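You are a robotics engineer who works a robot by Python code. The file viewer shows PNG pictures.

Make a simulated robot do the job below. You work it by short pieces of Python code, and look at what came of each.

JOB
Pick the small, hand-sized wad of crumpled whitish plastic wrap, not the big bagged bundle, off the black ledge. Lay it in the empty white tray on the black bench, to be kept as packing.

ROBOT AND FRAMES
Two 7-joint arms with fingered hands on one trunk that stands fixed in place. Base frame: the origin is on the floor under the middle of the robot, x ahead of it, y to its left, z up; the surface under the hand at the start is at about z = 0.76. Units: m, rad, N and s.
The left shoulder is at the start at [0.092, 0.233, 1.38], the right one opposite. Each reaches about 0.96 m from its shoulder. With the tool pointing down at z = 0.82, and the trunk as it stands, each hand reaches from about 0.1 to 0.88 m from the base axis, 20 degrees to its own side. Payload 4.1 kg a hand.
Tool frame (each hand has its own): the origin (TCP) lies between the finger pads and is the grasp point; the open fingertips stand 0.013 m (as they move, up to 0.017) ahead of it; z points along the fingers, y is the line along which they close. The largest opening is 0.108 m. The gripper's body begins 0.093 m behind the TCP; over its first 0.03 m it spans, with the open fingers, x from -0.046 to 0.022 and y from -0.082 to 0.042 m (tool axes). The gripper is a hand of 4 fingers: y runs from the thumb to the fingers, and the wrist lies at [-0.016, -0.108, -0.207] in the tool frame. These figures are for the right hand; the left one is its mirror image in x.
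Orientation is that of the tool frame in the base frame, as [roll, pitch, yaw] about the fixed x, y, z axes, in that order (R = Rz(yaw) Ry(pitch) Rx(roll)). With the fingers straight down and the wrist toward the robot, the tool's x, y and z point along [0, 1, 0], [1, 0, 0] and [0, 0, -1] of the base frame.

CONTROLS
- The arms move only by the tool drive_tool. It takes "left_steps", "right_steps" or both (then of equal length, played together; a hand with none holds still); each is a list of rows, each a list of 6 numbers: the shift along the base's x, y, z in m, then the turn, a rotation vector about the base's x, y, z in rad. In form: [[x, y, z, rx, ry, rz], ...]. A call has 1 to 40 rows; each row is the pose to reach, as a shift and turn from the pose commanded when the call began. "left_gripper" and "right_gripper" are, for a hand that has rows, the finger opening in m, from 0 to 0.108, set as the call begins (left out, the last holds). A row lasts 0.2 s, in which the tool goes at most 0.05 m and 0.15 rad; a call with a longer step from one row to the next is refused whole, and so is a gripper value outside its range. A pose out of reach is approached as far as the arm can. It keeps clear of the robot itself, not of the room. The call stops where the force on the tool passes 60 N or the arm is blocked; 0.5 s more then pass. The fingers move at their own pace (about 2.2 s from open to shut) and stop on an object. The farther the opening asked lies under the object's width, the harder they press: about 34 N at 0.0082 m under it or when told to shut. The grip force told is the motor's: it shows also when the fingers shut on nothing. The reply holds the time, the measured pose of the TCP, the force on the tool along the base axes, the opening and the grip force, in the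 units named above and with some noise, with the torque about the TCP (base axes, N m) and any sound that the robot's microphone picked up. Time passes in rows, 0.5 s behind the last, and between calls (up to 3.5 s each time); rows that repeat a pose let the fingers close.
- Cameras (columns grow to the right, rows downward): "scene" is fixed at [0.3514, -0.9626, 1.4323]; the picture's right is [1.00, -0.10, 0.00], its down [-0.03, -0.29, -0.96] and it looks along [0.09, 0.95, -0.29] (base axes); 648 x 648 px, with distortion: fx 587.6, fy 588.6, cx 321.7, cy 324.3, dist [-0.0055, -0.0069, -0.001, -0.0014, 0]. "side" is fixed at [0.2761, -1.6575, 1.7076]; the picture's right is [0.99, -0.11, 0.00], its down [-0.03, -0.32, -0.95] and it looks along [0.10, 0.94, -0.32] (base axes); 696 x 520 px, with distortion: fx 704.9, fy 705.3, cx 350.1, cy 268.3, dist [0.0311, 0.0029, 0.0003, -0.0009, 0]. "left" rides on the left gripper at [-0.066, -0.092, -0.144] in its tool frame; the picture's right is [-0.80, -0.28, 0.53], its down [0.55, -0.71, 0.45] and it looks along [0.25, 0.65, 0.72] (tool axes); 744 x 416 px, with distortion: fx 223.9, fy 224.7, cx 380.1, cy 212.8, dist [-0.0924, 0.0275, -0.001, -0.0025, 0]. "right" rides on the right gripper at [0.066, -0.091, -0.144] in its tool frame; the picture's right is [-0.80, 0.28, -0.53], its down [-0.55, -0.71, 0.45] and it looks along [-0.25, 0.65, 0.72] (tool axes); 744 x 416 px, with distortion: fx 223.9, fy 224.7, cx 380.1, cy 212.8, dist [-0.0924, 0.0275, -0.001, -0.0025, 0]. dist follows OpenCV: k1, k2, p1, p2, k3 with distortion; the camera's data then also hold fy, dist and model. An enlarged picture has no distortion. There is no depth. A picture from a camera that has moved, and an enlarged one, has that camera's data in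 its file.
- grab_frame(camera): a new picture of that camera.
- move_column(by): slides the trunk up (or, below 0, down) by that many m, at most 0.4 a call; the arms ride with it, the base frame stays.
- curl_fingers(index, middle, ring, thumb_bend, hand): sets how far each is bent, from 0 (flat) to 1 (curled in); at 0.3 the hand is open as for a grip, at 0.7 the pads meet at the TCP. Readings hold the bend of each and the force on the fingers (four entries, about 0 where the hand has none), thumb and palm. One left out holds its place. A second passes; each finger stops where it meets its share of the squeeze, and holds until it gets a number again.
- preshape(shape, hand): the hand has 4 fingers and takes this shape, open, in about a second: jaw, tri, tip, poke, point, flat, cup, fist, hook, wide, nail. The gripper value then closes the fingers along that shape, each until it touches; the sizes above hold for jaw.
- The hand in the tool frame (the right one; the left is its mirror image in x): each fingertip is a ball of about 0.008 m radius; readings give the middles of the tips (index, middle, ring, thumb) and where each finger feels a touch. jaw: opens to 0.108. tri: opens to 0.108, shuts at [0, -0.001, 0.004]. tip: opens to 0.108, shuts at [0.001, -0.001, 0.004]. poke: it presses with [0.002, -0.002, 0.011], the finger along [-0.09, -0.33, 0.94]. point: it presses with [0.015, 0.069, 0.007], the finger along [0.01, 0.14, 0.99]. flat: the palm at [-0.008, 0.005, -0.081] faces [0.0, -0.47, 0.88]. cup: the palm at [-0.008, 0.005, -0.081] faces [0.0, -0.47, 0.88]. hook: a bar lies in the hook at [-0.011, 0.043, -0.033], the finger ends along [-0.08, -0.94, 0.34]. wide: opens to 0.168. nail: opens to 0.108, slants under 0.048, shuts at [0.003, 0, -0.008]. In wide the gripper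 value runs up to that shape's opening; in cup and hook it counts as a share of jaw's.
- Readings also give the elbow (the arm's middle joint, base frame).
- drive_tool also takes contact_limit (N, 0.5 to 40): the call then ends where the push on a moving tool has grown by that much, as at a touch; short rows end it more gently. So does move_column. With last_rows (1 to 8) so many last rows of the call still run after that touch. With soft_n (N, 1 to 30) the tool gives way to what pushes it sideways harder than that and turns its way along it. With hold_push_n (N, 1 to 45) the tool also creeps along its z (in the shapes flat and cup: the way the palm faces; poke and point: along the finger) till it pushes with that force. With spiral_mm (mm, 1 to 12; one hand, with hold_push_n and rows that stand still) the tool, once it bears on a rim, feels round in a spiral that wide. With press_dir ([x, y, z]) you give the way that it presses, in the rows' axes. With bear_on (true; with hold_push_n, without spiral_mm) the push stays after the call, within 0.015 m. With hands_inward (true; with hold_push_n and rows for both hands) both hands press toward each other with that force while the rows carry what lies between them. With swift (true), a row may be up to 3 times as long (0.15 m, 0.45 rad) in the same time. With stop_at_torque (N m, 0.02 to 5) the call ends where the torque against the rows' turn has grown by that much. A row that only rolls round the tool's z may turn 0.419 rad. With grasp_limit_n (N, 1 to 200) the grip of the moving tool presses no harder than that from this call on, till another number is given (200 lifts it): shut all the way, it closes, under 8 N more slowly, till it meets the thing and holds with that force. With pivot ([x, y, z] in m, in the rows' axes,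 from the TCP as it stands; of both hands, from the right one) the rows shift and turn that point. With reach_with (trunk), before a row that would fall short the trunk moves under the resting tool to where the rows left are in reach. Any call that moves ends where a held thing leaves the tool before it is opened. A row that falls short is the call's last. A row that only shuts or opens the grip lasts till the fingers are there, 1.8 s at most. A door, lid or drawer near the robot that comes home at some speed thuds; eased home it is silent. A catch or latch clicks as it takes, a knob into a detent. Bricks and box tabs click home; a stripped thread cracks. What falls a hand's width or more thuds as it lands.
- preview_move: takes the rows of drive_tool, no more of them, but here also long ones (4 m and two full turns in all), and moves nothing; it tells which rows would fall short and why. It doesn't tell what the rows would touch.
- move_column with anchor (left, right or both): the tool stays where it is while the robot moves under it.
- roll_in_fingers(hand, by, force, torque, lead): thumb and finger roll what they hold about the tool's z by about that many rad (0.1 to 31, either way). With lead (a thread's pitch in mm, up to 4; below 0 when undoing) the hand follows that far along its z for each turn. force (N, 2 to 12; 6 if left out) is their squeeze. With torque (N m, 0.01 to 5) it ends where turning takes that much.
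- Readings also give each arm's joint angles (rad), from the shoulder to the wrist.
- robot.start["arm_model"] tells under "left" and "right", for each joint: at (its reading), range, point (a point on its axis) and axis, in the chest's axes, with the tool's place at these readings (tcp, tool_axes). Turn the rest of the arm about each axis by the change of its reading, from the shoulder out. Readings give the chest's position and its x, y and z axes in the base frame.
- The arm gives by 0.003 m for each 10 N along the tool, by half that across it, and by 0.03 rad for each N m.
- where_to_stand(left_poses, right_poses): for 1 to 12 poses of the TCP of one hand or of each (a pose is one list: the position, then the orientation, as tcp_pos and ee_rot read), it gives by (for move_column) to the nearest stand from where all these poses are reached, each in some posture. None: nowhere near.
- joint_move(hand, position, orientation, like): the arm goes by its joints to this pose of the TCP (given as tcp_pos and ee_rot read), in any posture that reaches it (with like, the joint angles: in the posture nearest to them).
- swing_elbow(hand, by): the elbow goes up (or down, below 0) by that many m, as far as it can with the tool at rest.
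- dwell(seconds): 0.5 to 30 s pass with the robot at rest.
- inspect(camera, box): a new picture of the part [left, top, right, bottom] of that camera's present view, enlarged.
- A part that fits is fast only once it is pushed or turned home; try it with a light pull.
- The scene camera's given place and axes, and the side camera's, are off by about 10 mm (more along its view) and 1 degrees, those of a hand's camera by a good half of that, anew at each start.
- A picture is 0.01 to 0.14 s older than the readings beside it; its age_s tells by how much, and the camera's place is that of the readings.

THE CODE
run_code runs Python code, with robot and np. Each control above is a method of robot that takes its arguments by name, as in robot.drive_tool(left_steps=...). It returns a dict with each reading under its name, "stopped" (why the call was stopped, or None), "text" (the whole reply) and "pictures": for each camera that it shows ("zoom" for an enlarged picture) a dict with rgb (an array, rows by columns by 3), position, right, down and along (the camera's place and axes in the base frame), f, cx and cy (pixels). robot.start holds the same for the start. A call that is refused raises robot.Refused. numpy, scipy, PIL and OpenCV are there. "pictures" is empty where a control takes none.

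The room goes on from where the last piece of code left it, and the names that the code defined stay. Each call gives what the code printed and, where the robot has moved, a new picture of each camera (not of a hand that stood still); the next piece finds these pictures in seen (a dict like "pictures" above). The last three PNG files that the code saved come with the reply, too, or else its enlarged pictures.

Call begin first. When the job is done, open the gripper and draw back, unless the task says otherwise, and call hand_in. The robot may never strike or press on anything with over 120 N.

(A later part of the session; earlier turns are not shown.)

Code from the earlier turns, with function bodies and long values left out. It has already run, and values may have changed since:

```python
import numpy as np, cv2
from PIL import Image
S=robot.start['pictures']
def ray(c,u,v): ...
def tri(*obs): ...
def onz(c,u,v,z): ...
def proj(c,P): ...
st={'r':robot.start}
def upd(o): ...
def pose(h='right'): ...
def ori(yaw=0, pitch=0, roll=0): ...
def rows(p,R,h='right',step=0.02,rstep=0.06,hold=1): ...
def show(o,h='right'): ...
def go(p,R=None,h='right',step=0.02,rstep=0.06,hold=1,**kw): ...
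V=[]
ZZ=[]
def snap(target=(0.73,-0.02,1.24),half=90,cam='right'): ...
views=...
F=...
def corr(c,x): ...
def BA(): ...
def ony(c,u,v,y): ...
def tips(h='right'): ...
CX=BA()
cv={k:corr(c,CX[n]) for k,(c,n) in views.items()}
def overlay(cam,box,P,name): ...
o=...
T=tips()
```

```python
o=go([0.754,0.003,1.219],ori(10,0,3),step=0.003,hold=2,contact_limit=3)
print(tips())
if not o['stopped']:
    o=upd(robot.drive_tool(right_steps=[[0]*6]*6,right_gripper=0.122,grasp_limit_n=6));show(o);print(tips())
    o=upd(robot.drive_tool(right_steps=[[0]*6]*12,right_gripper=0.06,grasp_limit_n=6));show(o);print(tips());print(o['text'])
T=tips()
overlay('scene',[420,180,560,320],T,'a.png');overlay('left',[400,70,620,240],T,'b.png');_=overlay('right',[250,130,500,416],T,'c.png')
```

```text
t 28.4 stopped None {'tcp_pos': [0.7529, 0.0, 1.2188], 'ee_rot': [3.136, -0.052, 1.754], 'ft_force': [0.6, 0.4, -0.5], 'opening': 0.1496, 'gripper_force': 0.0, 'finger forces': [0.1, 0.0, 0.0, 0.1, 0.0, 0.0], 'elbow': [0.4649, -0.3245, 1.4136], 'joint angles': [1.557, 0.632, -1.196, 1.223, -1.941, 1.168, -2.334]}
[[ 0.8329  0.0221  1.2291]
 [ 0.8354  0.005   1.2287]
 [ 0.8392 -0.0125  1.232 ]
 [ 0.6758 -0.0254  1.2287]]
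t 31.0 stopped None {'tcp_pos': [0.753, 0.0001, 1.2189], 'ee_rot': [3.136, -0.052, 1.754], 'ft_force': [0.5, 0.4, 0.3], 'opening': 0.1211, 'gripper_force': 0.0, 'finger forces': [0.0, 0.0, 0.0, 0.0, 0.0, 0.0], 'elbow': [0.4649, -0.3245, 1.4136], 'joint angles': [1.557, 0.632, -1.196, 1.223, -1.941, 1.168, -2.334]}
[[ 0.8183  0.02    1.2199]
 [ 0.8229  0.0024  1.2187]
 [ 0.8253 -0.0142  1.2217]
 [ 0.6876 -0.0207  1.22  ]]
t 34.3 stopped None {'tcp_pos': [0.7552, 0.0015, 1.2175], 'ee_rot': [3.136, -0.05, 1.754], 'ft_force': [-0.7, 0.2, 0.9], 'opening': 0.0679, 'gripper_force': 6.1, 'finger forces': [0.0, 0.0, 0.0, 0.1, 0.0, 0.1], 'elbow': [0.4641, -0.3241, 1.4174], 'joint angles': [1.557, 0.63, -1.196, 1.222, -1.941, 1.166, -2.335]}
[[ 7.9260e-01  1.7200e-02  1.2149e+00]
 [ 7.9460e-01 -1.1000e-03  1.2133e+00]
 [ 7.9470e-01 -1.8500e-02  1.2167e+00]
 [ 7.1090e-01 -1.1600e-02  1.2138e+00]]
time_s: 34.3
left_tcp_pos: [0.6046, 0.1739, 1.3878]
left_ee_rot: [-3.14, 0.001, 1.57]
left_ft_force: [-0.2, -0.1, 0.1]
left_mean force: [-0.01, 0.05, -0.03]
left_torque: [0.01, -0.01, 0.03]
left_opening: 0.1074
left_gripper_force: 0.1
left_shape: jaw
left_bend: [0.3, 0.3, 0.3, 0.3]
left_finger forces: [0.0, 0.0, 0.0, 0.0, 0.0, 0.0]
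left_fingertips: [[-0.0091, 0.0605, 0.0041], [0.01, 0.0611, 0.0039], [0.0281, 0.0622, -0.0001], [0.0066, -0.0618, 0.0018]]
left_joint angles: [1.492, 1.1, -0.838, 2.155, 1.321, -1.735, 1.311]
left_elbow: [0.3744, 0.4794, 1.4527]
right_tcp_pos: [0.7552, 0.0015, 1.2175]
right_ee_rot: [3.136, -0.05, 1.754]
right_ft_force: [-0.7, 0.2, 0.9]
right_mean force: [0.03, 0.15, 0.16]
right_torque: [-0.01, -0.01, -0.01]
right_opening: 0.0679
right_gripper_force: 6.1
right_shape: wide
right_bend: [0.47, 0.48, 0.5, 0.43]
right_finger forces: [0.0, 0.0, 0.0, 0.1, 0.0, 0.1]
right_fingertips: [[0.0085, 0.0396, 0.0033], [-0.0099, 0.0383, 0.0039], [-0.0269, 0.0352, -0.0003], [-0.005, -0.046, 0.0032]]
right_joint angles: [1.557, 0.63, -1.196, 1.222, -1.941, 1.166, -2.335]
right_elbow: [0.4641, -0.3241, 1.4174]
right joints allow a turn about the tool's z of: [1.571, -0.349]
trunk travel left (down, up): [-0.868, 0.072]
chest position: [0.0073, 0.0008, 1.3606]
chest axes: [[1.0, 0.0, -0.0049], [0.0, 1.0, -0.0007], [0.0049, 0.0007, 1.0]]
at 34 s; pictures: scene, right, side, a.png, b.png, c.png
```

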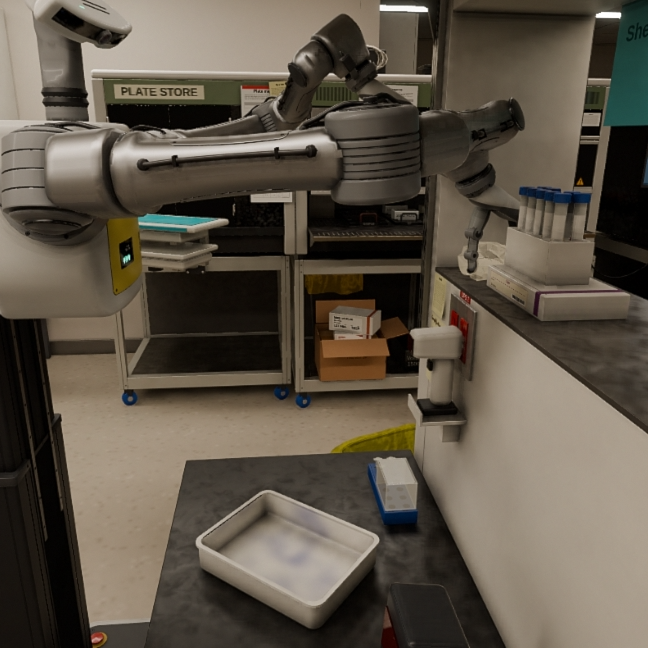

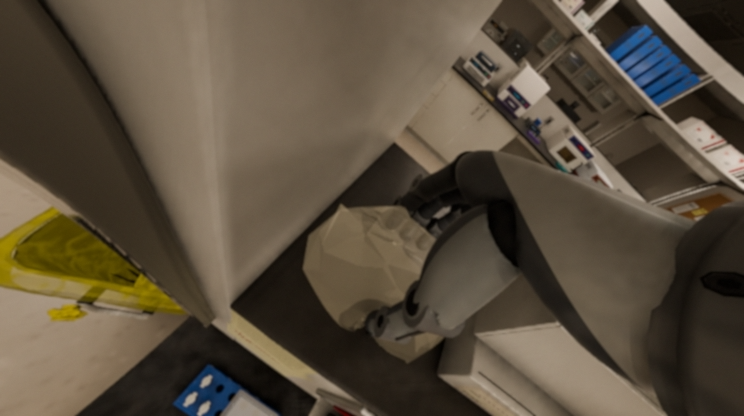

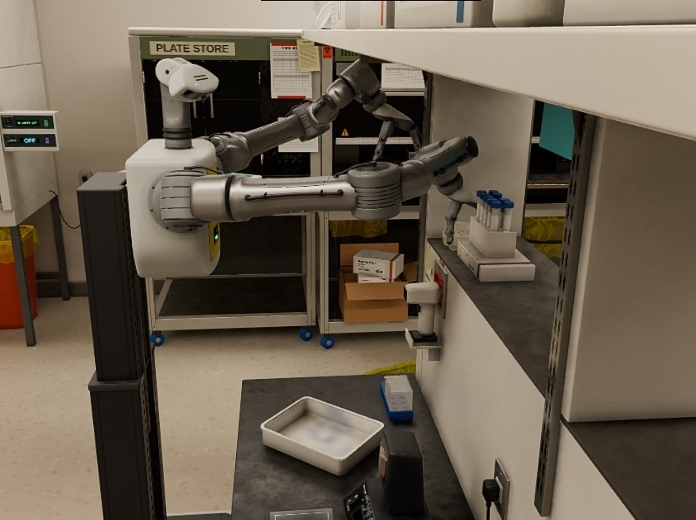

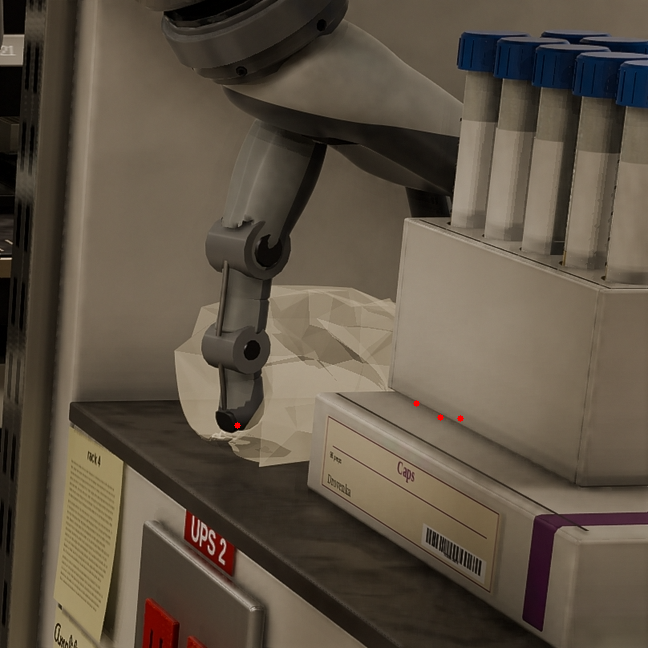

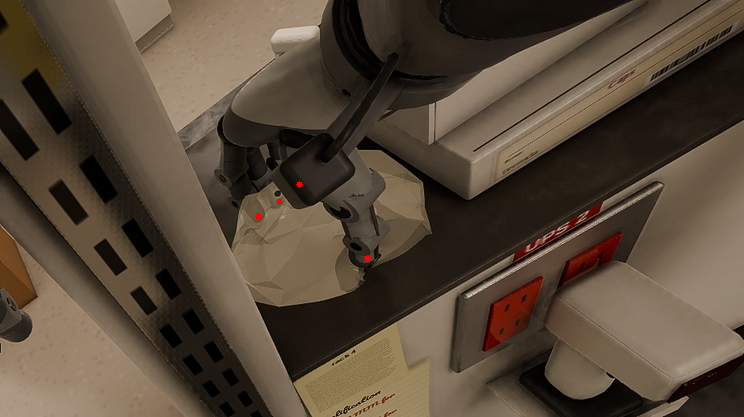

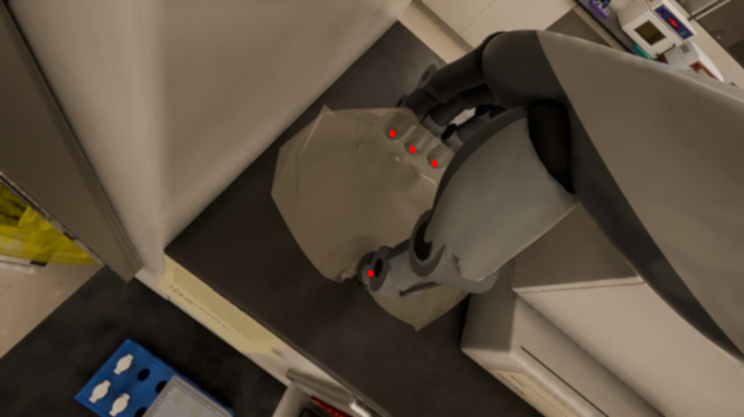

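```python
o=upd(robot.drive_tool(right_steps=[[0]*6]*8,right_gripper=0.04,grasp_limit_n=9));show(o);print(tips())
o=upd(robot.drive_tool(right_steps=[[0,0,0.003*(i+1),0,0,0] for i in range(8)]+[[0,0,0.024,0,0,0]]*3,contact_limit=6));show(o);print(o['right_mean force'])
T=tips()
overlay('scene',[420,180,560,320],T,'a.png');overlay('left',[400,70,620,240],T,'b.png');_=overlay('right',[250,130,500,416],T,'c.png')
```

```text
t 36.4 stopped None {'tcp_pos': [0.7552, 0.0014, 1.2175], 'ee_rot': [3.136, -0.052, 1.752], 'ft_force': [-0.2, 0.2, -0.3], 'opening': 0.0442, 'gripper_force': 8.9, 'finger forces': [0.0, 0.1, 0.0, 0.0, 0.0, 0.1], 'elbow': [0.4641, -0.3241, 1.4174], 'joint angles': [1.557, 0.63, -1.196, 1.222, -1.941, 1.166, -2.334]}
[[ 0.78    0.0146  1.214 ]
 [ 0.7823 -0.0022  1.213 ]
 [ 0.7857 -0.0214  1.217 ]
 [ 0.72   -0.0082  1.2138]]
t 39.1 stopped None {'tcp_pos': [0.7543, 0.0029, 1.2408], 'ee_rot': [3.136, -0.052, 1.752], 'ft_force': [0.0, 0.4, -0.7], 'opening': 0.0395, 'gripper_force': 3.1, 'finger forces': [0.1, 0.0, 0.1, 0.1, 0.0, 0.0], 'elbow': [0.4658, -0.3235, 1.4223], 'joint angles': [1.588, 0.635, -1.183, 1.211, -1.916, 1.194, -2.349]}
[0.39, -0.12, -0.35]
at 39 s; pictures: scene, right, side, a.png, b.png, c.png
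```

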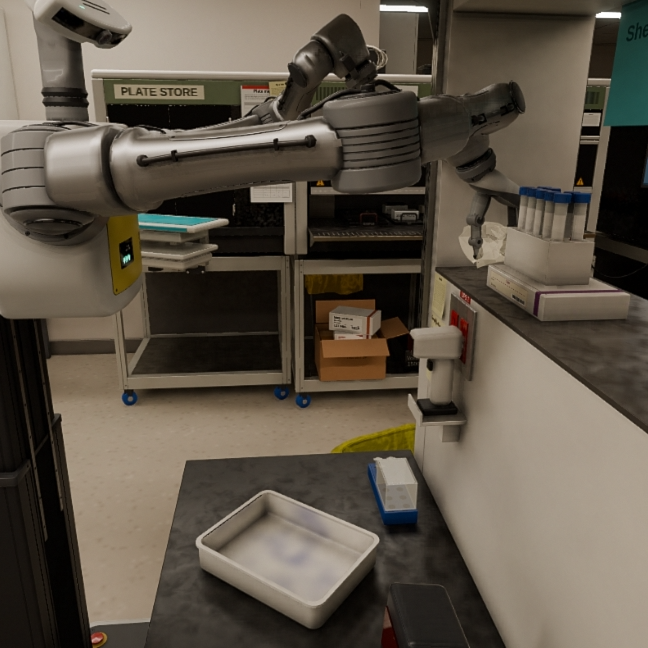

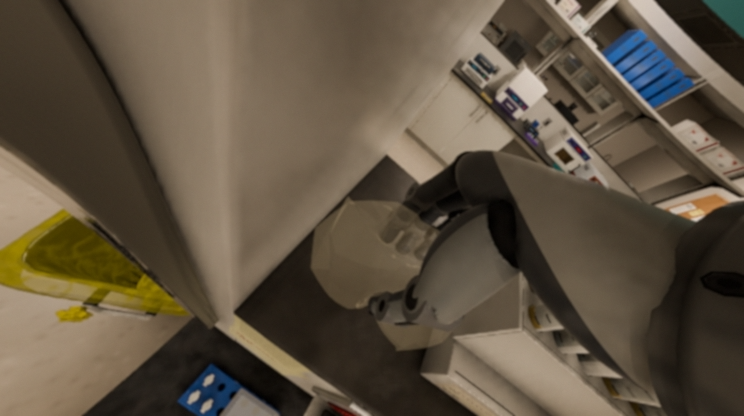

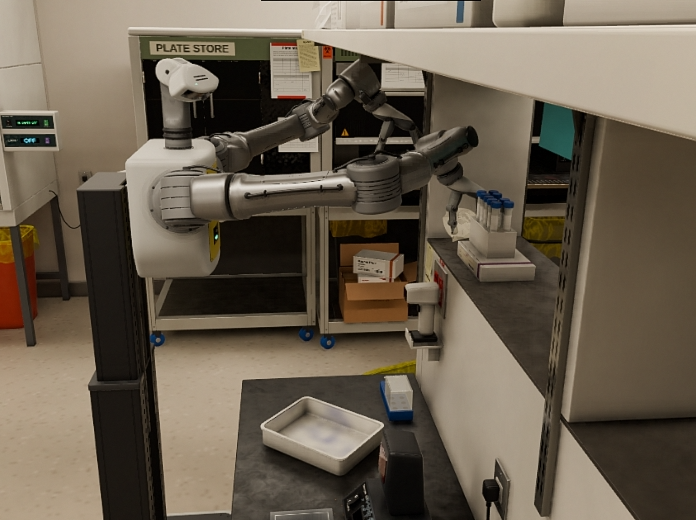

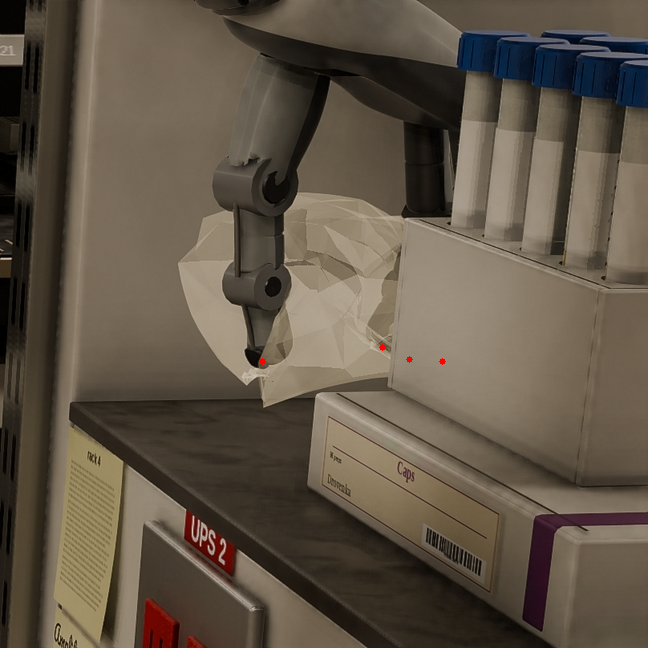

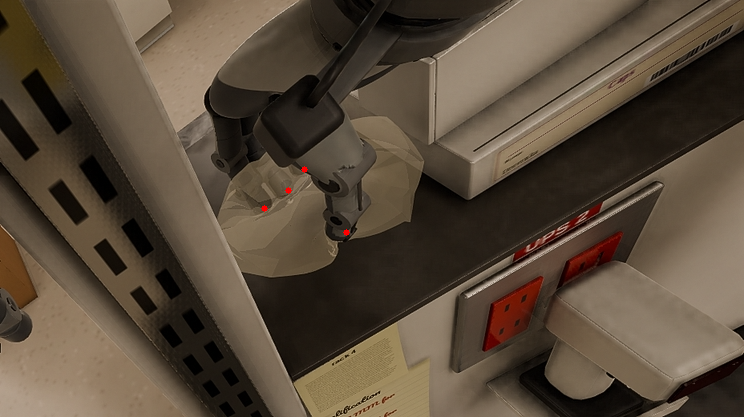

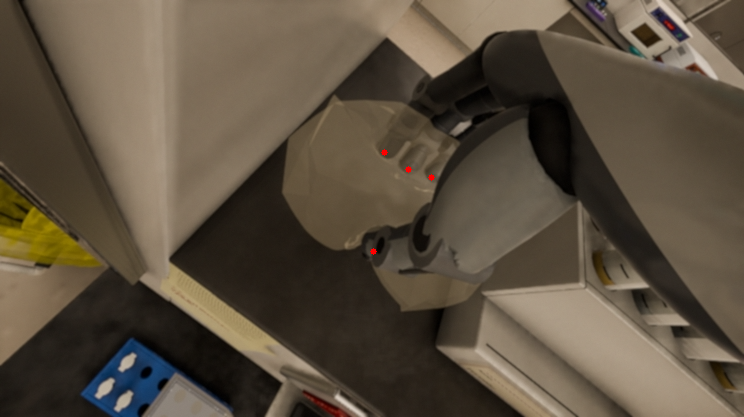

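```python
o=go([0.752,0.001,1.258],ori(10,0,3),step=0.004,hold=1,contact_limit=6)
if not o['stopped']: o=go([0.66,-0.002,1.262],ori(10,0,3),step=0.005,hold=1,contact_limit=6)
if not o['stopped']: o=go([0.54,-0.04,1.265],ori(10,0,0),step=0.01,hold=2)
cs=corr(S['scene'],CX['scene']);cr=corr(S['right'],CX['right']);c1=corr(V[0],CX['right'])
TC=[]
for a,b,c in [((266,490),(212,308),(229,290)),((380,538),(292,279),(327,281)),((315,609),(311,326),(335,350)),((195,541),(229,373),(230,376))]:
    t=tri((cs,*a),(cr,*b),(c1,*c));print(t);TC.append(t[0])
TC=np.array(TC);print(TC.mean(0))
z=robot.inspect(camera='scene',box=[420,180,640,340])
```

```text
t 40.8 stopped None {'tcp_pos': [0.7522, 0.001, 1.2594], 'ee_rot': [-3.137, -0.055, 1.743], 'ft_force': [-0.3, -0.1, 0.3], 'opening': 0.0428, 'gripper_force': 8.5, 'finger forces': [0.0, 0.1, 0.0, 0.0, 0.1, 0.0], 'elbow': [0.4599, -0.3236, 1.4364], 'joint angles': [1.609, 0.642, -1.175, 1.203, -1.89, 1.223, -2.36]}
t 45.7 stopped None {'tcp_pos': [0.6594, -0.0032, 1.2613], 'ee_rot': [3.139, -0.05, 1.743], 'ft_force': [0.9, -0.3, -0.3], 'opening': 0.0385, 'gripper_force': 5.8, 'finger forces': [0.0, 0.1, 0.0, 0.1, 0.0, 0.1], 'elbow': [0.4445, -0.3649, 1.4509], 'joint angles': [1.62, 0.768, -1.183, 1.588, -1.923, 1.314, -2.089]}
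t 49.3 stopped None {'tcp_pos': [0.5396, -0.0409, 1.2651], 'ee_rot': [-3.141, -0.001, 1.744], 'ft_force': [1.3, -1.0, -0.2], 'opening': 0.0418, 'gripper_force': 8.2, 'finger forces': [0.0, 0.0, 0.1, 0.0, 0.0, 0.1], 'elbow': [0.4198, -0.4072, 1.4771], 'joint angles': [1.651, 0.913, -1.166, 2.012, -1.899, 1.468, -1.833]}
(array([ 0.347 , -0.0283,  0.8121]), [0.0008, 0.0039, 0.0043])
(array([ 0.5327, -0.19  ,  0.8192]), [0.0027, 0.0018, 0.0032])
(array([ 0.4161, -0.3283,  0.8176]), [0.0037, 0.0106, 0.0074])
(array([ 0.2304, -0.1705,  0.8184]), [0.0031, 0.0019, 0.0014])
[ 0.38155  -0.179275  0.816825]
at 50 s; pictures: scene, right, side, 074_zoom.png
```

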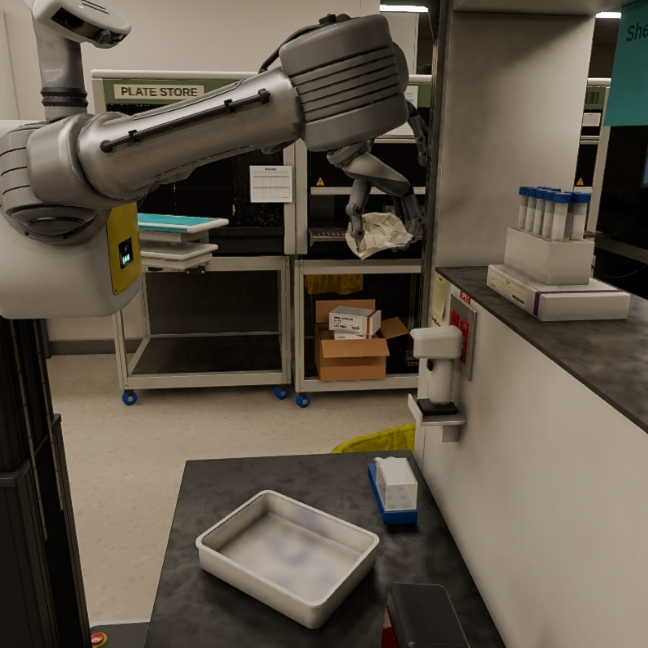

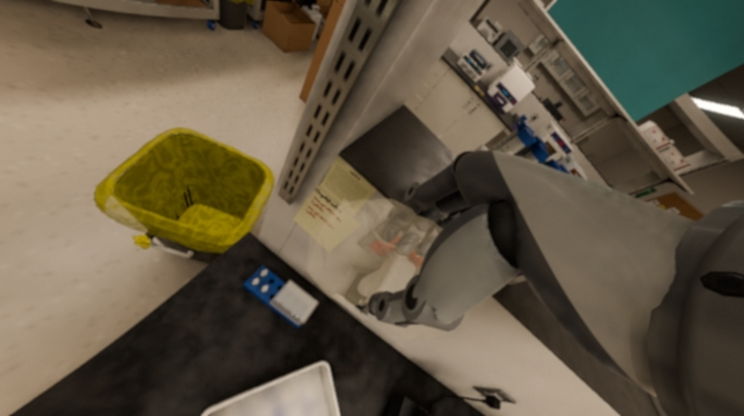

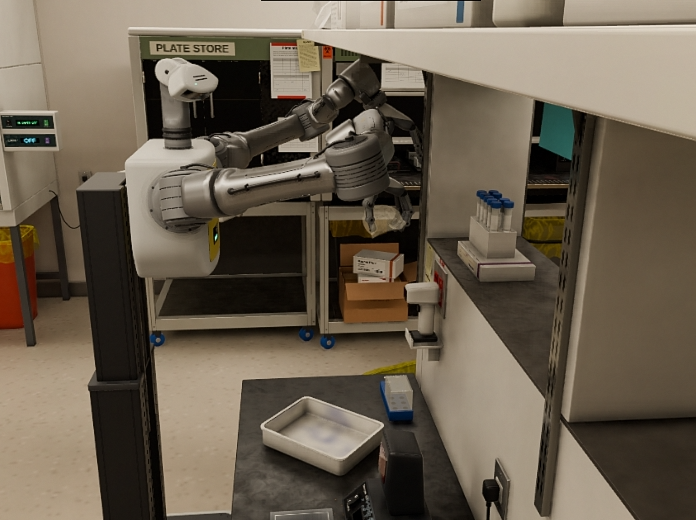

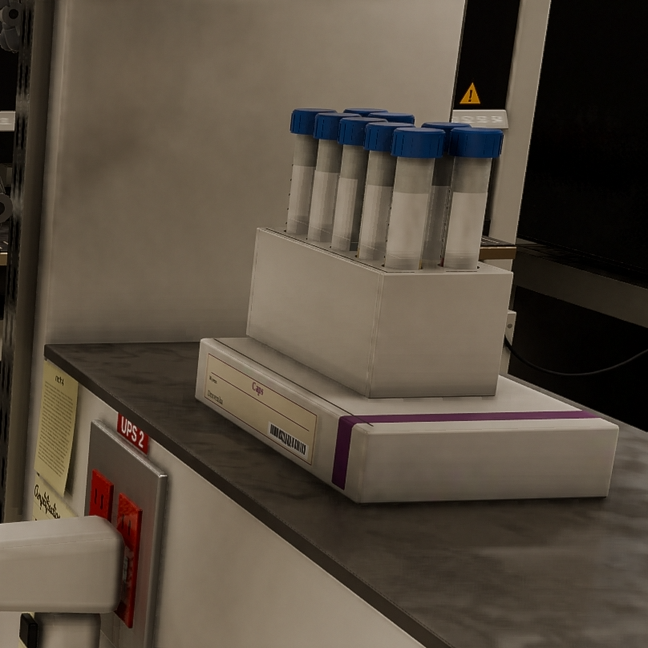

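```python
for y_ in (-35,-25,-10):
    print(y_,robot.preview_move(right_steps=rows([0.45,-0.13,1.12],ori(0),hold=0)+[list(map(float,np.r_[np.array(p)-pose()[0],(ori(y_)*pose()[1].inv()).as_rotvec()])) for p in ([0.385,-0.175,0.92],[0.385,-0.175,0.78])])['text'])
o=go([0.45,-0.13,1.12],ori(0),step=0.012,hold=1)
o=go([0.385,-0.175,0.92],ori(-25),step=0.012,rstep=0.03,hold=2)
z=robot.inspect(camera='scene',box=[170,350,450,640])
```

```text
-35 every row is in reach
right fingertips at the last pose, as now bent (base frame): [[0.409, -0.18, 0.776], [0.397, -0.195, 0.776], [0.393, -0.214, 0.78], [0.357, -0.159, 0.777]]
-25 every row is in reach
right fingertips at the last pose, as now bent (base frame): [[0.41, -0.176, 0.776], [0.4, -0.192, 0.776], [0.4, -0.212, 0.78], [0.355, -0.164, 0.777]]
-10 every row is in reach
right fingertips at the last pose, as now bent (base frame): [[0.41, -0.169, 0.776], [0.404, -0.188, 0.776], [0.409, -0.207, 0.78], [0.353, -0.172, 0.777]]
t 53.7 stopped None {'tcp_pos': [0.4507, -0.1295, 1.1187], 'ee_rot': [-3.14, 0.002, 1.576], 'ft_force': [0.1, -0.3, 0.6], 'opening': 0.0409, 'gripper_force': 2.2, 'finger forces': [0.0, 0.1, 0.0, 0.1, 0.0, 0.1], 'elbow': [0.3988, -0.4661, 1.4018], 'joint angles': [1.391, 1.018, -1.306, 2.426, -2.229, 1.562, -1.419]}
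t 58.2 stopped None {'tcp_pos': [0.3853, -0.1752, 0.9218], 'ee_rot': [3.139, 0.004, 1.136], 'ft_force': [0.6, -0.2, -0.5], 'opening': 0.0382, 'gripper_force': 1.8, 'finger forces': [0.0, 0.0, 0.0, 0.0, 0.0, 0.0], 'elbow': [0.4027, -0.424, 1.2609], 'joint angles': [1.098, 0.773, -1.724, 2.33, -2.69, 1.778, -0.803]}
at 58 s; pictures: scene, right, side, 081_zoom.png
```

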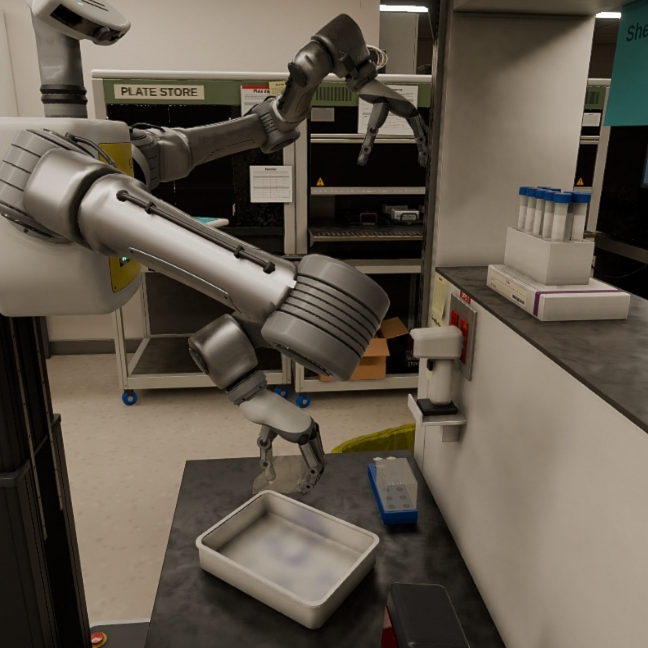

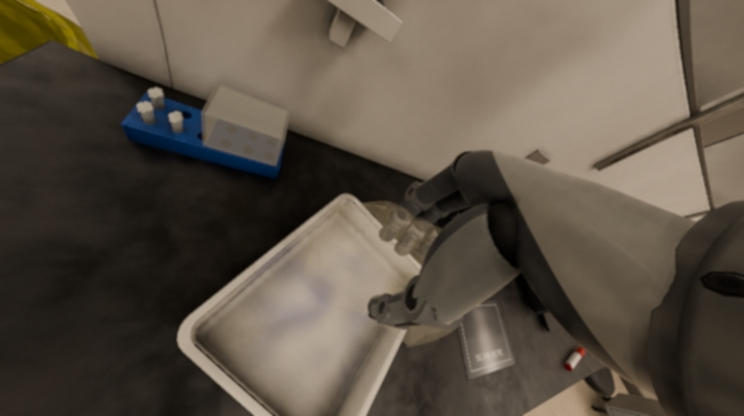

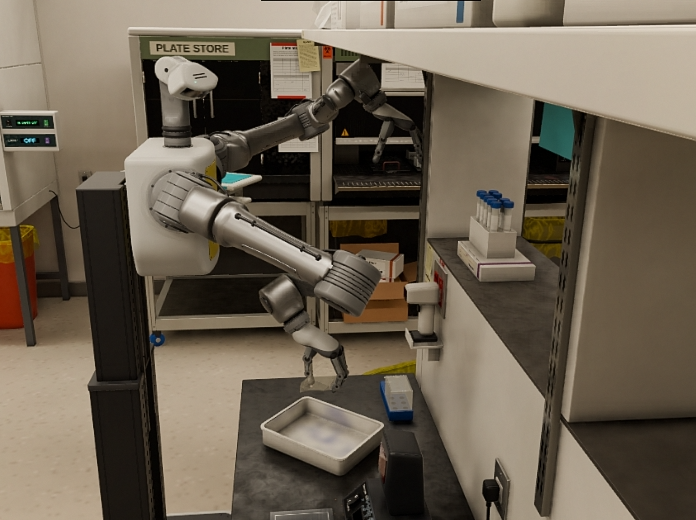

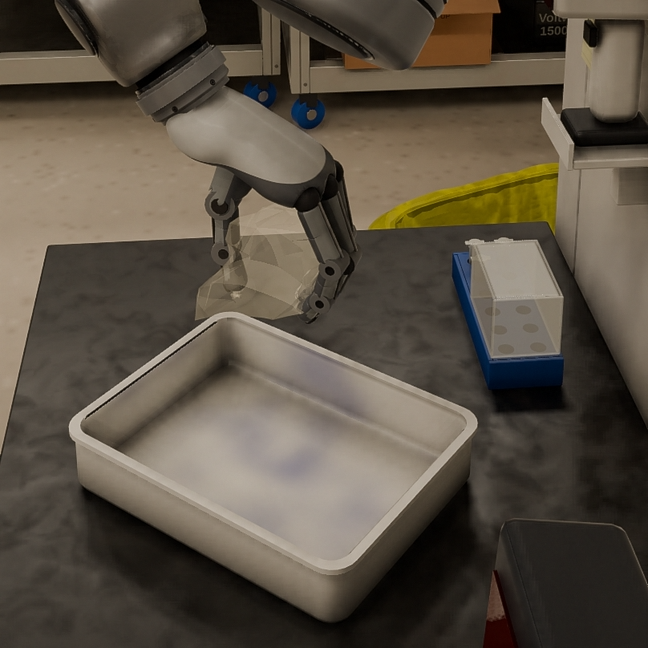

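```python
c=corr(seen['right'],CX['right'])
print(onz(c,177,337,0.815),onz(c,346,193,0.815),TC[:2])
print(tri((c,177,337),(cs,266,490),(cr,212,308)),tri((c,346,193),(cs,380,538),(cr,292,279)))
o=go([0.383,-0.176,0.84],ori(-28),step=0.008,hold=1,contact_limit=4)
if not o['stopped']: o=go([0.383,-0.176,0.795],ori(-28),step=0.004,hold=3,contact_limit=2.5)
print(o.get('right_mean force'));T=tips();print(T)
overlay('scene',[180,420,400,640],T,'a.png');overlay('side',[250,350,410,490],T,'b.png');_=overlay('right',[150,100,600,416],T,'c.png')
```

```text
[ 0.3433 -0.0403  0.815 ] [ 0.5285 -0.1909  0.815 ] [[ 0.347  -0.0283  0.8121]
 [ 0.5327 -0.19    0.8192]]
(array([ 0.3464, -0.0365,  0.8175]), [0.0052, 0.0015, 0.0044]) (array([ 0.5307, -0.1894,  0.8165]), [0.0031, 0.0007, 0.0028])
t 63.1 stopped None {'tcp_pos': [0.3825, -0.1767, 0.8396], 'ee_rot': [-3.138, 0.0, 1.083], 'ft_force': [0.1, -0.8, -0.8], 'opening': 0.0395, 'gripper_force': 1.6, 'finger forces': [0.0, 0.1, 0.1, 0.1, 0.0, 0.0], 'elbow': [0.3997, -0.4052, 1.2148], 'joint angles': [1.026, 0.686, -1.836, 2.142, -2.78, 1.679, -0.712]}
t 66.6 stopped None {'tcp_pos': [0.3826, -0.1758, 0.7943], 'ee_rot': [3.137, -0.004, 1.083], 'ft_force': [0.1, 0.5, 0.5], 'opening': 0.0395, 'gripper_force': 1.2, 'finger forces': [0.1, 0.1, 0.0, 0.0, 0.1, 0.0], 'elbow': [0.3884, -0.3935, 1.1877], 'joint angles': [0.965, 0.639, -1.868, 2.019, -2.848, 1.616, -0.705]}
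[0.15, 0.05, -0.17]
[[ 0.4091 -0.18    0.7896]
 [ 0.3978 -0.1933  0.7893]
 [ 0.3923 -0.2131  0.7938]
 [ 0.3494 -0.1628  0.7906]]
at 67 s; pictures: scene, right, side, a.png, b.png, c.png
```

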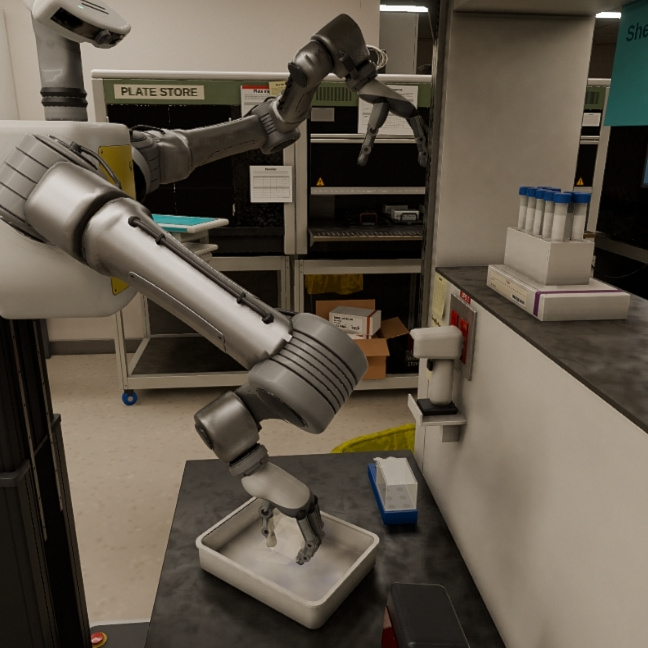

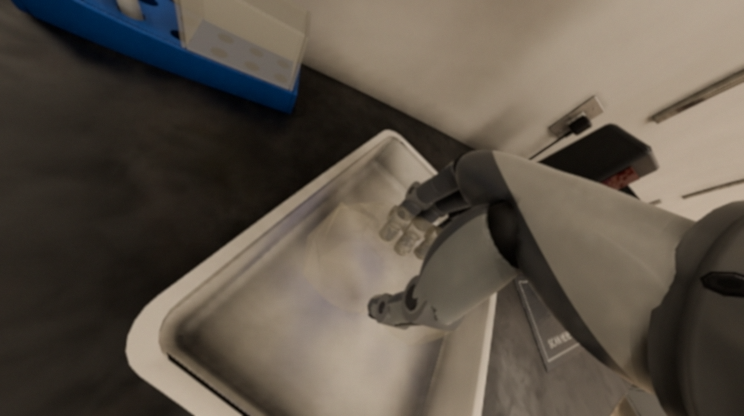

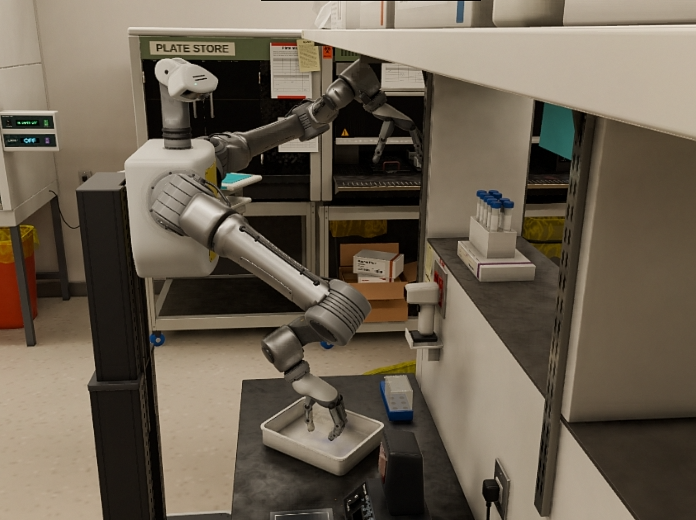

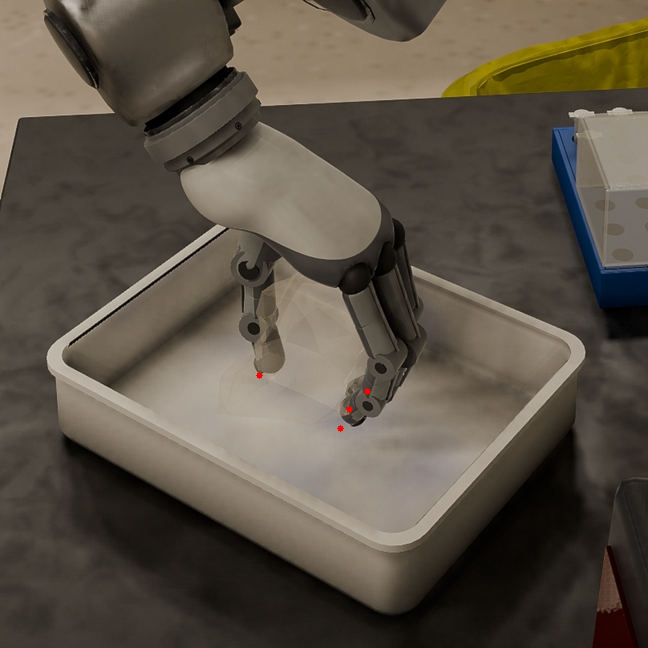

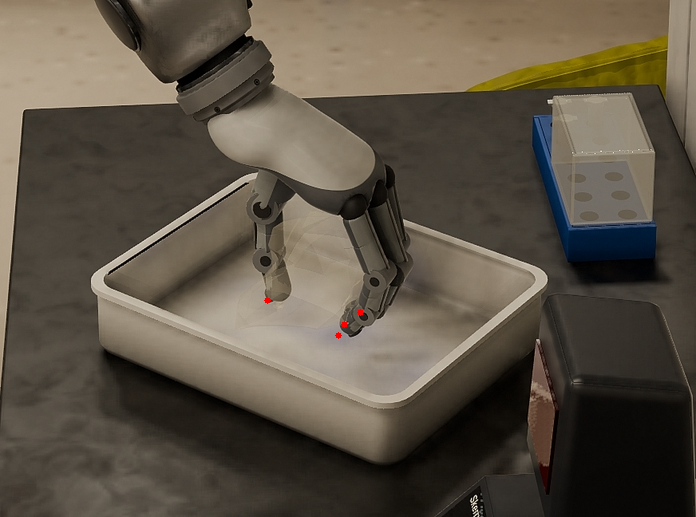

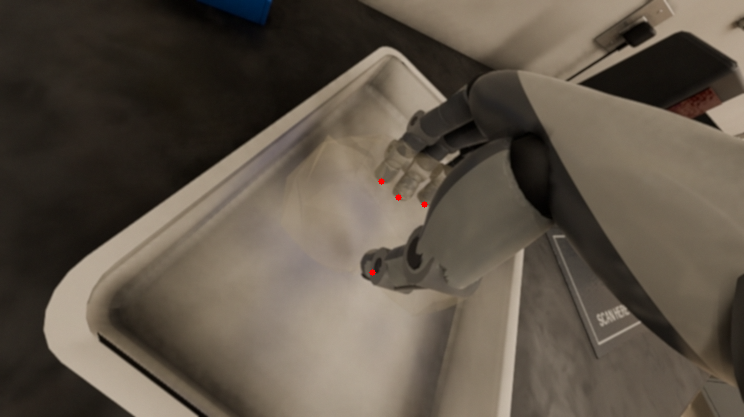

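```python
o=go([0.383,-0.175,0.780],ori(-28),step=0.002,hold=3,contact_limit=2);print(o.get('right_mean force'))
for g_ in (0.07,0.105,0.135):
    o=upd(robot.drive_tool(right_steps=[[0]*6]*5,right_gripper=g_));show(o)
T=tips();print(T)
overlay('scene',[180,420,400,640],T,'a.png');overlay('side',[250,350,410,490],T,'b.png');_=overlay('right',[150,100,600,416],T,'c.png')
```

```text
t 69.3 stopped None {'tcp_pos': [0.3831, -0.1745, 0.7806], 'ee_rot': [-3.135, -0.002, 1.08], 'ft_force': [-0.2, 0.5, -0.3], 'opening': 0.0389, 'gripper_force': 1.1, 'finger forces': [0.1, 0.1, 0.0, 0.0, 0.0, 0.0], 'elbow': [0.3955, -0.3792, 1.1911], 'joint angles': [0.988, 0.599, -1.925, 1.965, -2.831, 1.571, -0.656]}
[0.07, -0.08, 0.38]
t 71.2 stopped None {'tcp_pos': [0.383, -0.1744, 0.7806], 'ee_rot': [-3.135, -0.002, 1.08], 'ft_force': [0.7, -0.5, -0.5], 'opening': 0.0674, 'gripper_force': 1.1, 'finger forces': [0.0, 0.0, 0.0, 0.1, 0.0, 0.1], 'elbow': [0.3955, -0.3792, 1.1911], 'joint angles': [0.988, 0.599, -1.925, 1.965, -2.831, 1.571, -0.656]}
t 72.7 stopped None {'tcp_pos': [0.383, -0.1744, 0.7805], 'ee_rot': [-3.135, -0.002, 1.08], 'ft_force': [-0.2, 0.2, 0.1], 'opening': 0.1053, 'gripper_force': 0.1, 'finger forces': [0.0, 0.0, 0.0, 0.0, 0.0, 0.1], 'elbow': [0.3955, -0.3792, 1.1911], 'joint angles': [0.988, 0.599, -1.927, 1.965, -2.831, 1.571, -0.656]}
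t 74.3 stopped None {'tcp_pos': [0.383, -0.1745, 0.7805], 'ee_rot': [-3.135, -0.002, 1.08], 'ft_force': [-0.5, 0.1, -0.5], 'opening': 0.1351, 'gripper_force': 0.1, 'finger forces': [0.0, 0.0, 0.0, 0.1, 0.1, 0.0], 'elbow': [0.3955, -0.3792, 1.1911], 'joint angles': [0.988, 0.599, -1.927, 1.965, -2.831, 1.571, -0.656]}
[[ 0.4522 -0.203   0.785 ]
 [ 0.4445 -0.2175  0.7838]
 [ 0.4371 -0.2339  0.7872]
 [ 0.3124 -0.1467  0.7864]]
at 74 s; pictures: scene, right, side, a.png, b.png, c.png
```

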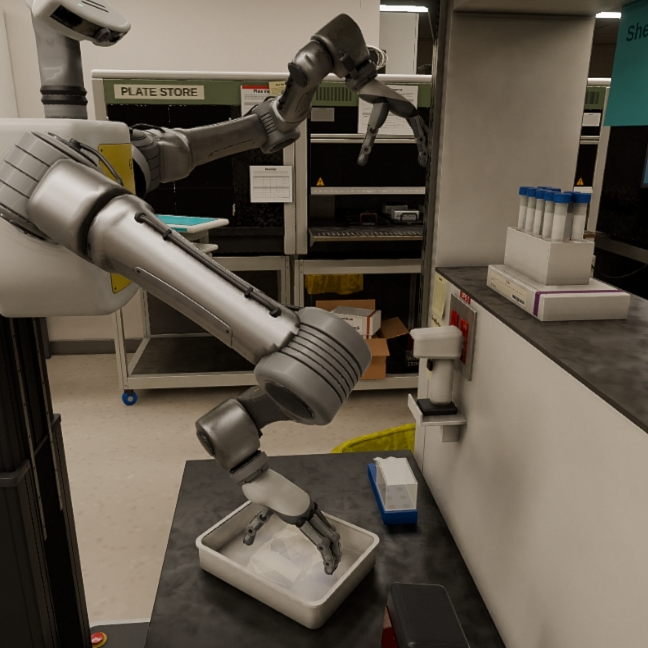

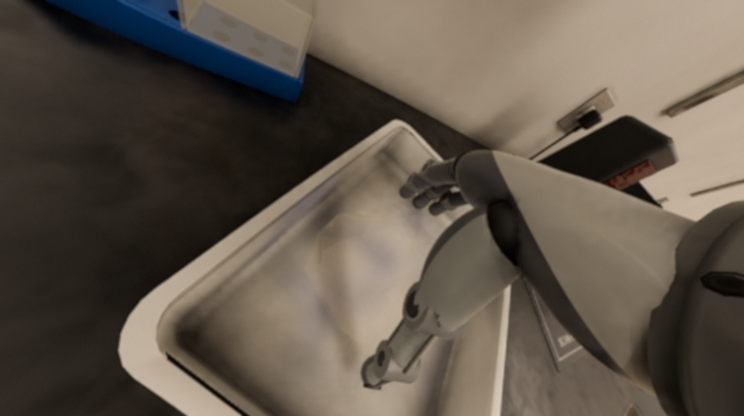

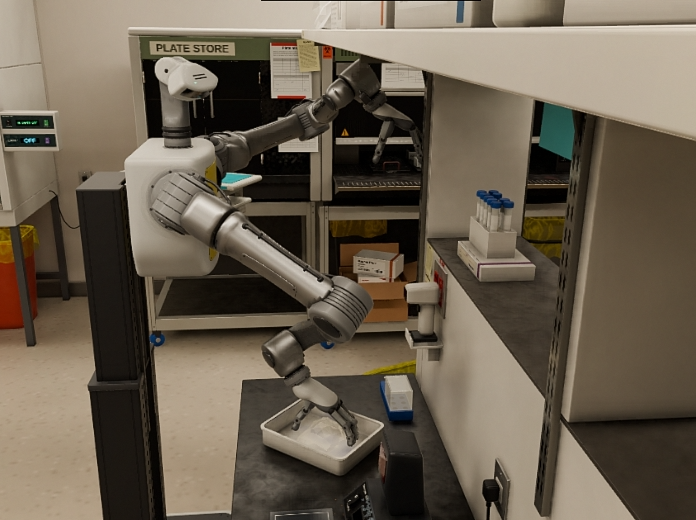

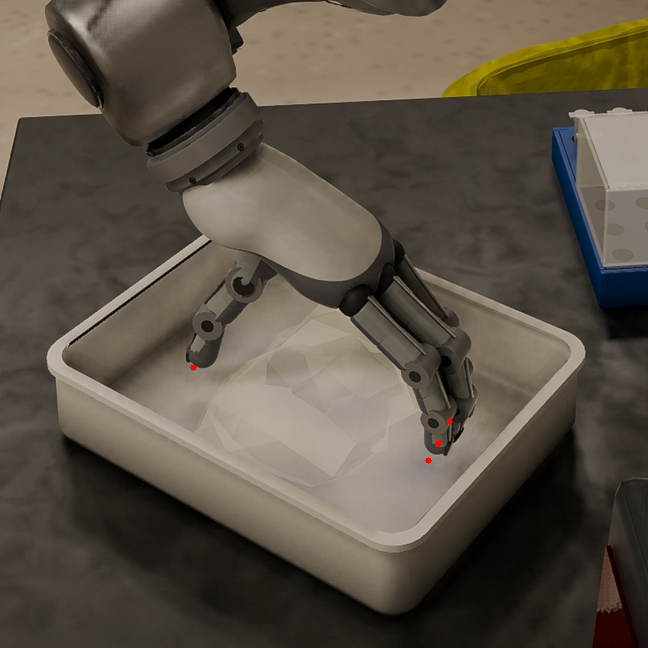

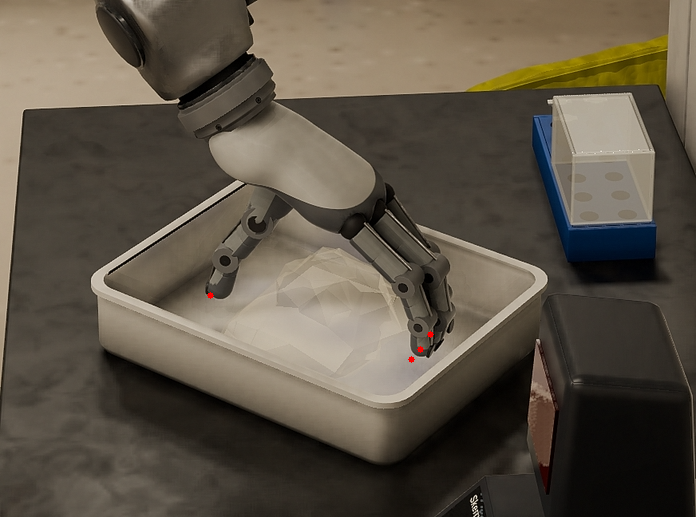

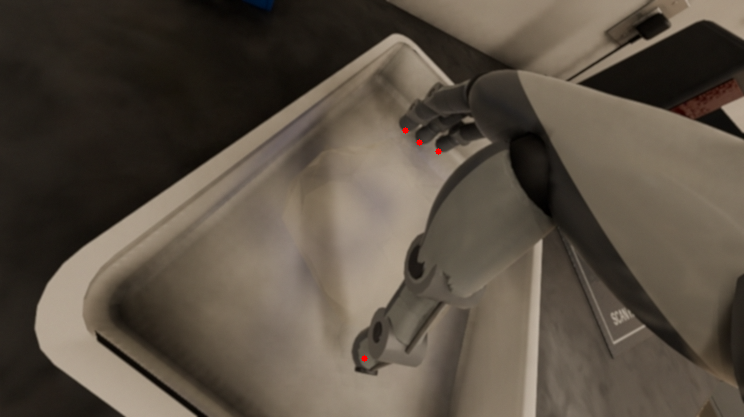

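```python
o=go([0.383,-0.175,0.88],ori(-28),step=0.006,hold=1,contact_limit=4)
if not o['stopped']:
    o=go([0.41,-0.20,1.10],ori(0),step=0.015,hold=2)
    o=upd(robot.dwell(seconds=3))
    z1=robot.inspect(camera='scene',box=[180,420,400,640])['pictures']['zoom']
    z2=robot.inspect(camera='right',box=[150,200,450,416])['pictures']['zoom']
    a=S['scene']['rgb'];b=robot.grab_frame(camera='scene')['pictures']['scene']['rgb']
    d=np.clip(np.abs(a.astype(int)-b.astype(int))*3,0,255).astype(np.uint8)
    Image.fromarray(z1['rgb']).save('a.png');Image.fromarray(z2['rgb']).save('b.png');Image.fromarray(d).save('c.png')
```

```text
t 78.7 stopped None {'tcp_pos': [0.3844, -0.174, 0.8809], 'ee_rot': [3.14, 0.001, 1.082], 'ft_force': [-0.4, 0.7, -0.1], 'opening': 0.1351, 'gripper_force': 0.1, 'finger forces': [0.0, 0.0, 0.1, 0.0, 0.1, 0.0], 'elbow': [0.4197, -0.3952, 1.2502], 'joint angles': [1.131, 0.681, -1.862, 2.218, -2.69, 1.714, -0.651]}
t 81.6 stopped None {'tcp_pos': [0.4018, -0.19, 1.0295], 'ee_rot': [-3.141, -0.002, 1.416], 'ft_force': [0.5, -0.6, -0.5], 'opening': 0.1351, 'gripper_force': 0.2, 'finger forces': [0.0, 0.0, 0.0, 0.0, 0.0, 0.1], 'elbow': [0.4502, -0.2917, 1.5145], 'joint angles': [1.899, 0.613, -2.33, 2.52, -2.574, 1.295, -0.393]}
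at 85 s; pictures: scene, right, side, a.png, b.png, c.png
```

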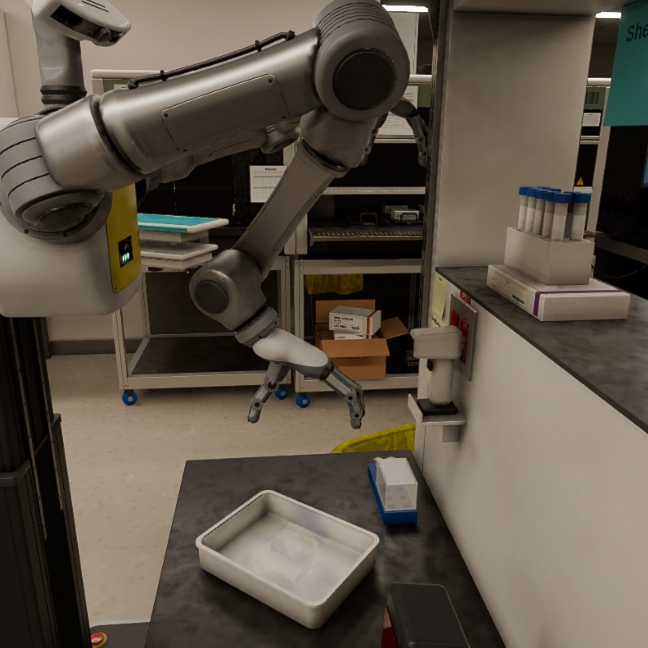

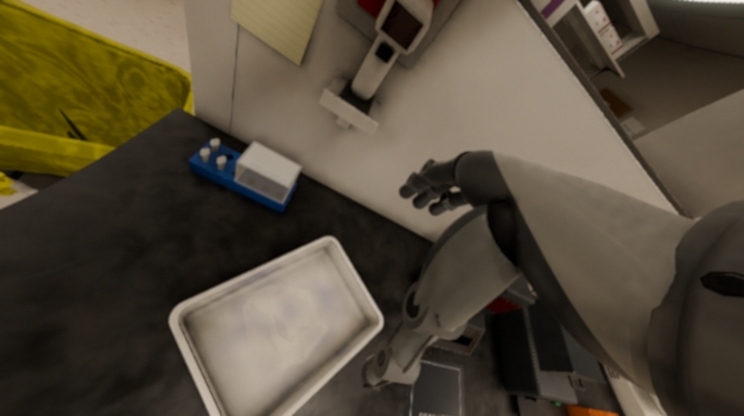

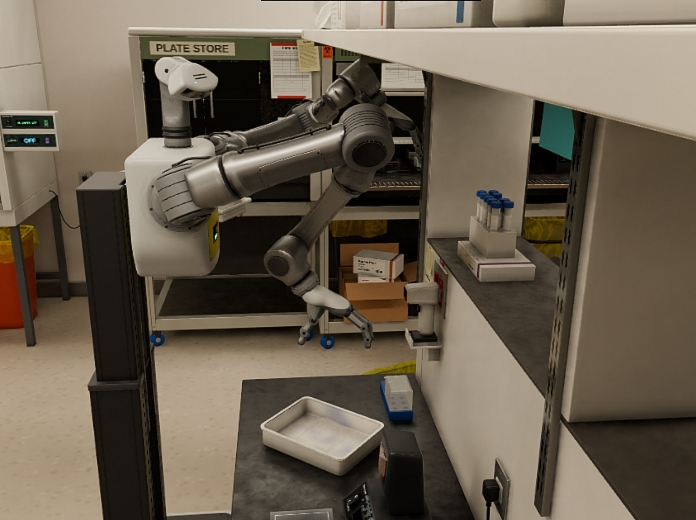

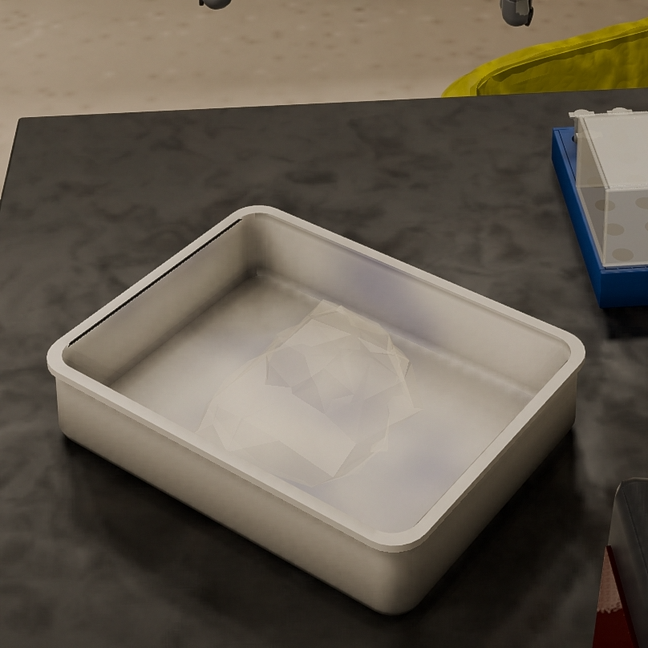

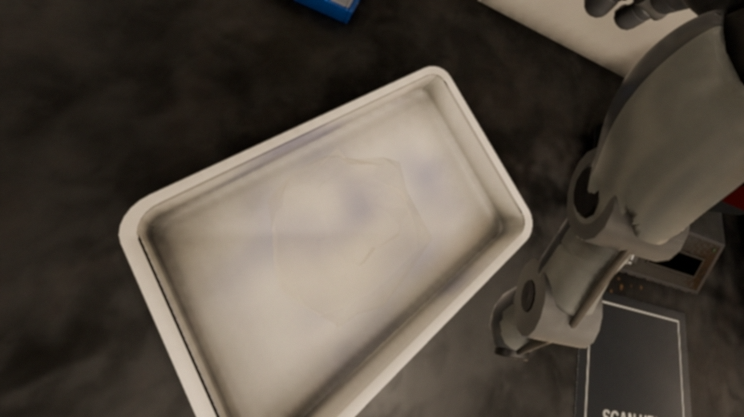

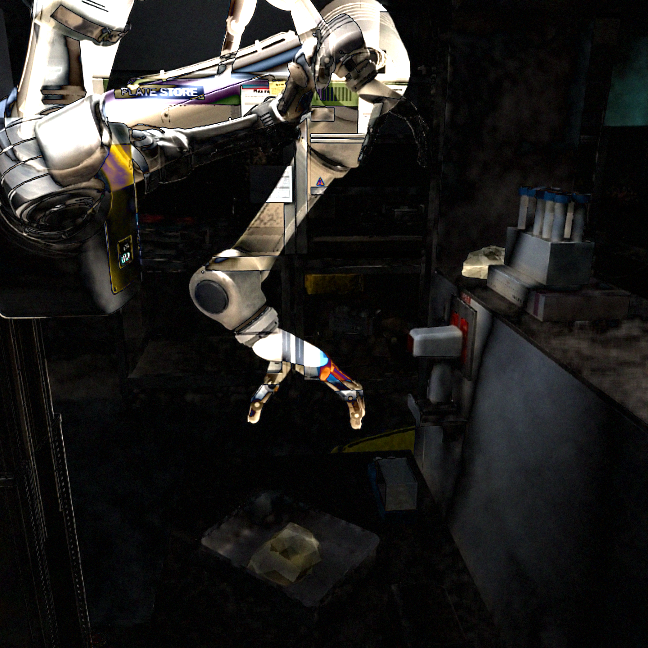

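Request:
hand_in()

```text
Handed in.
```

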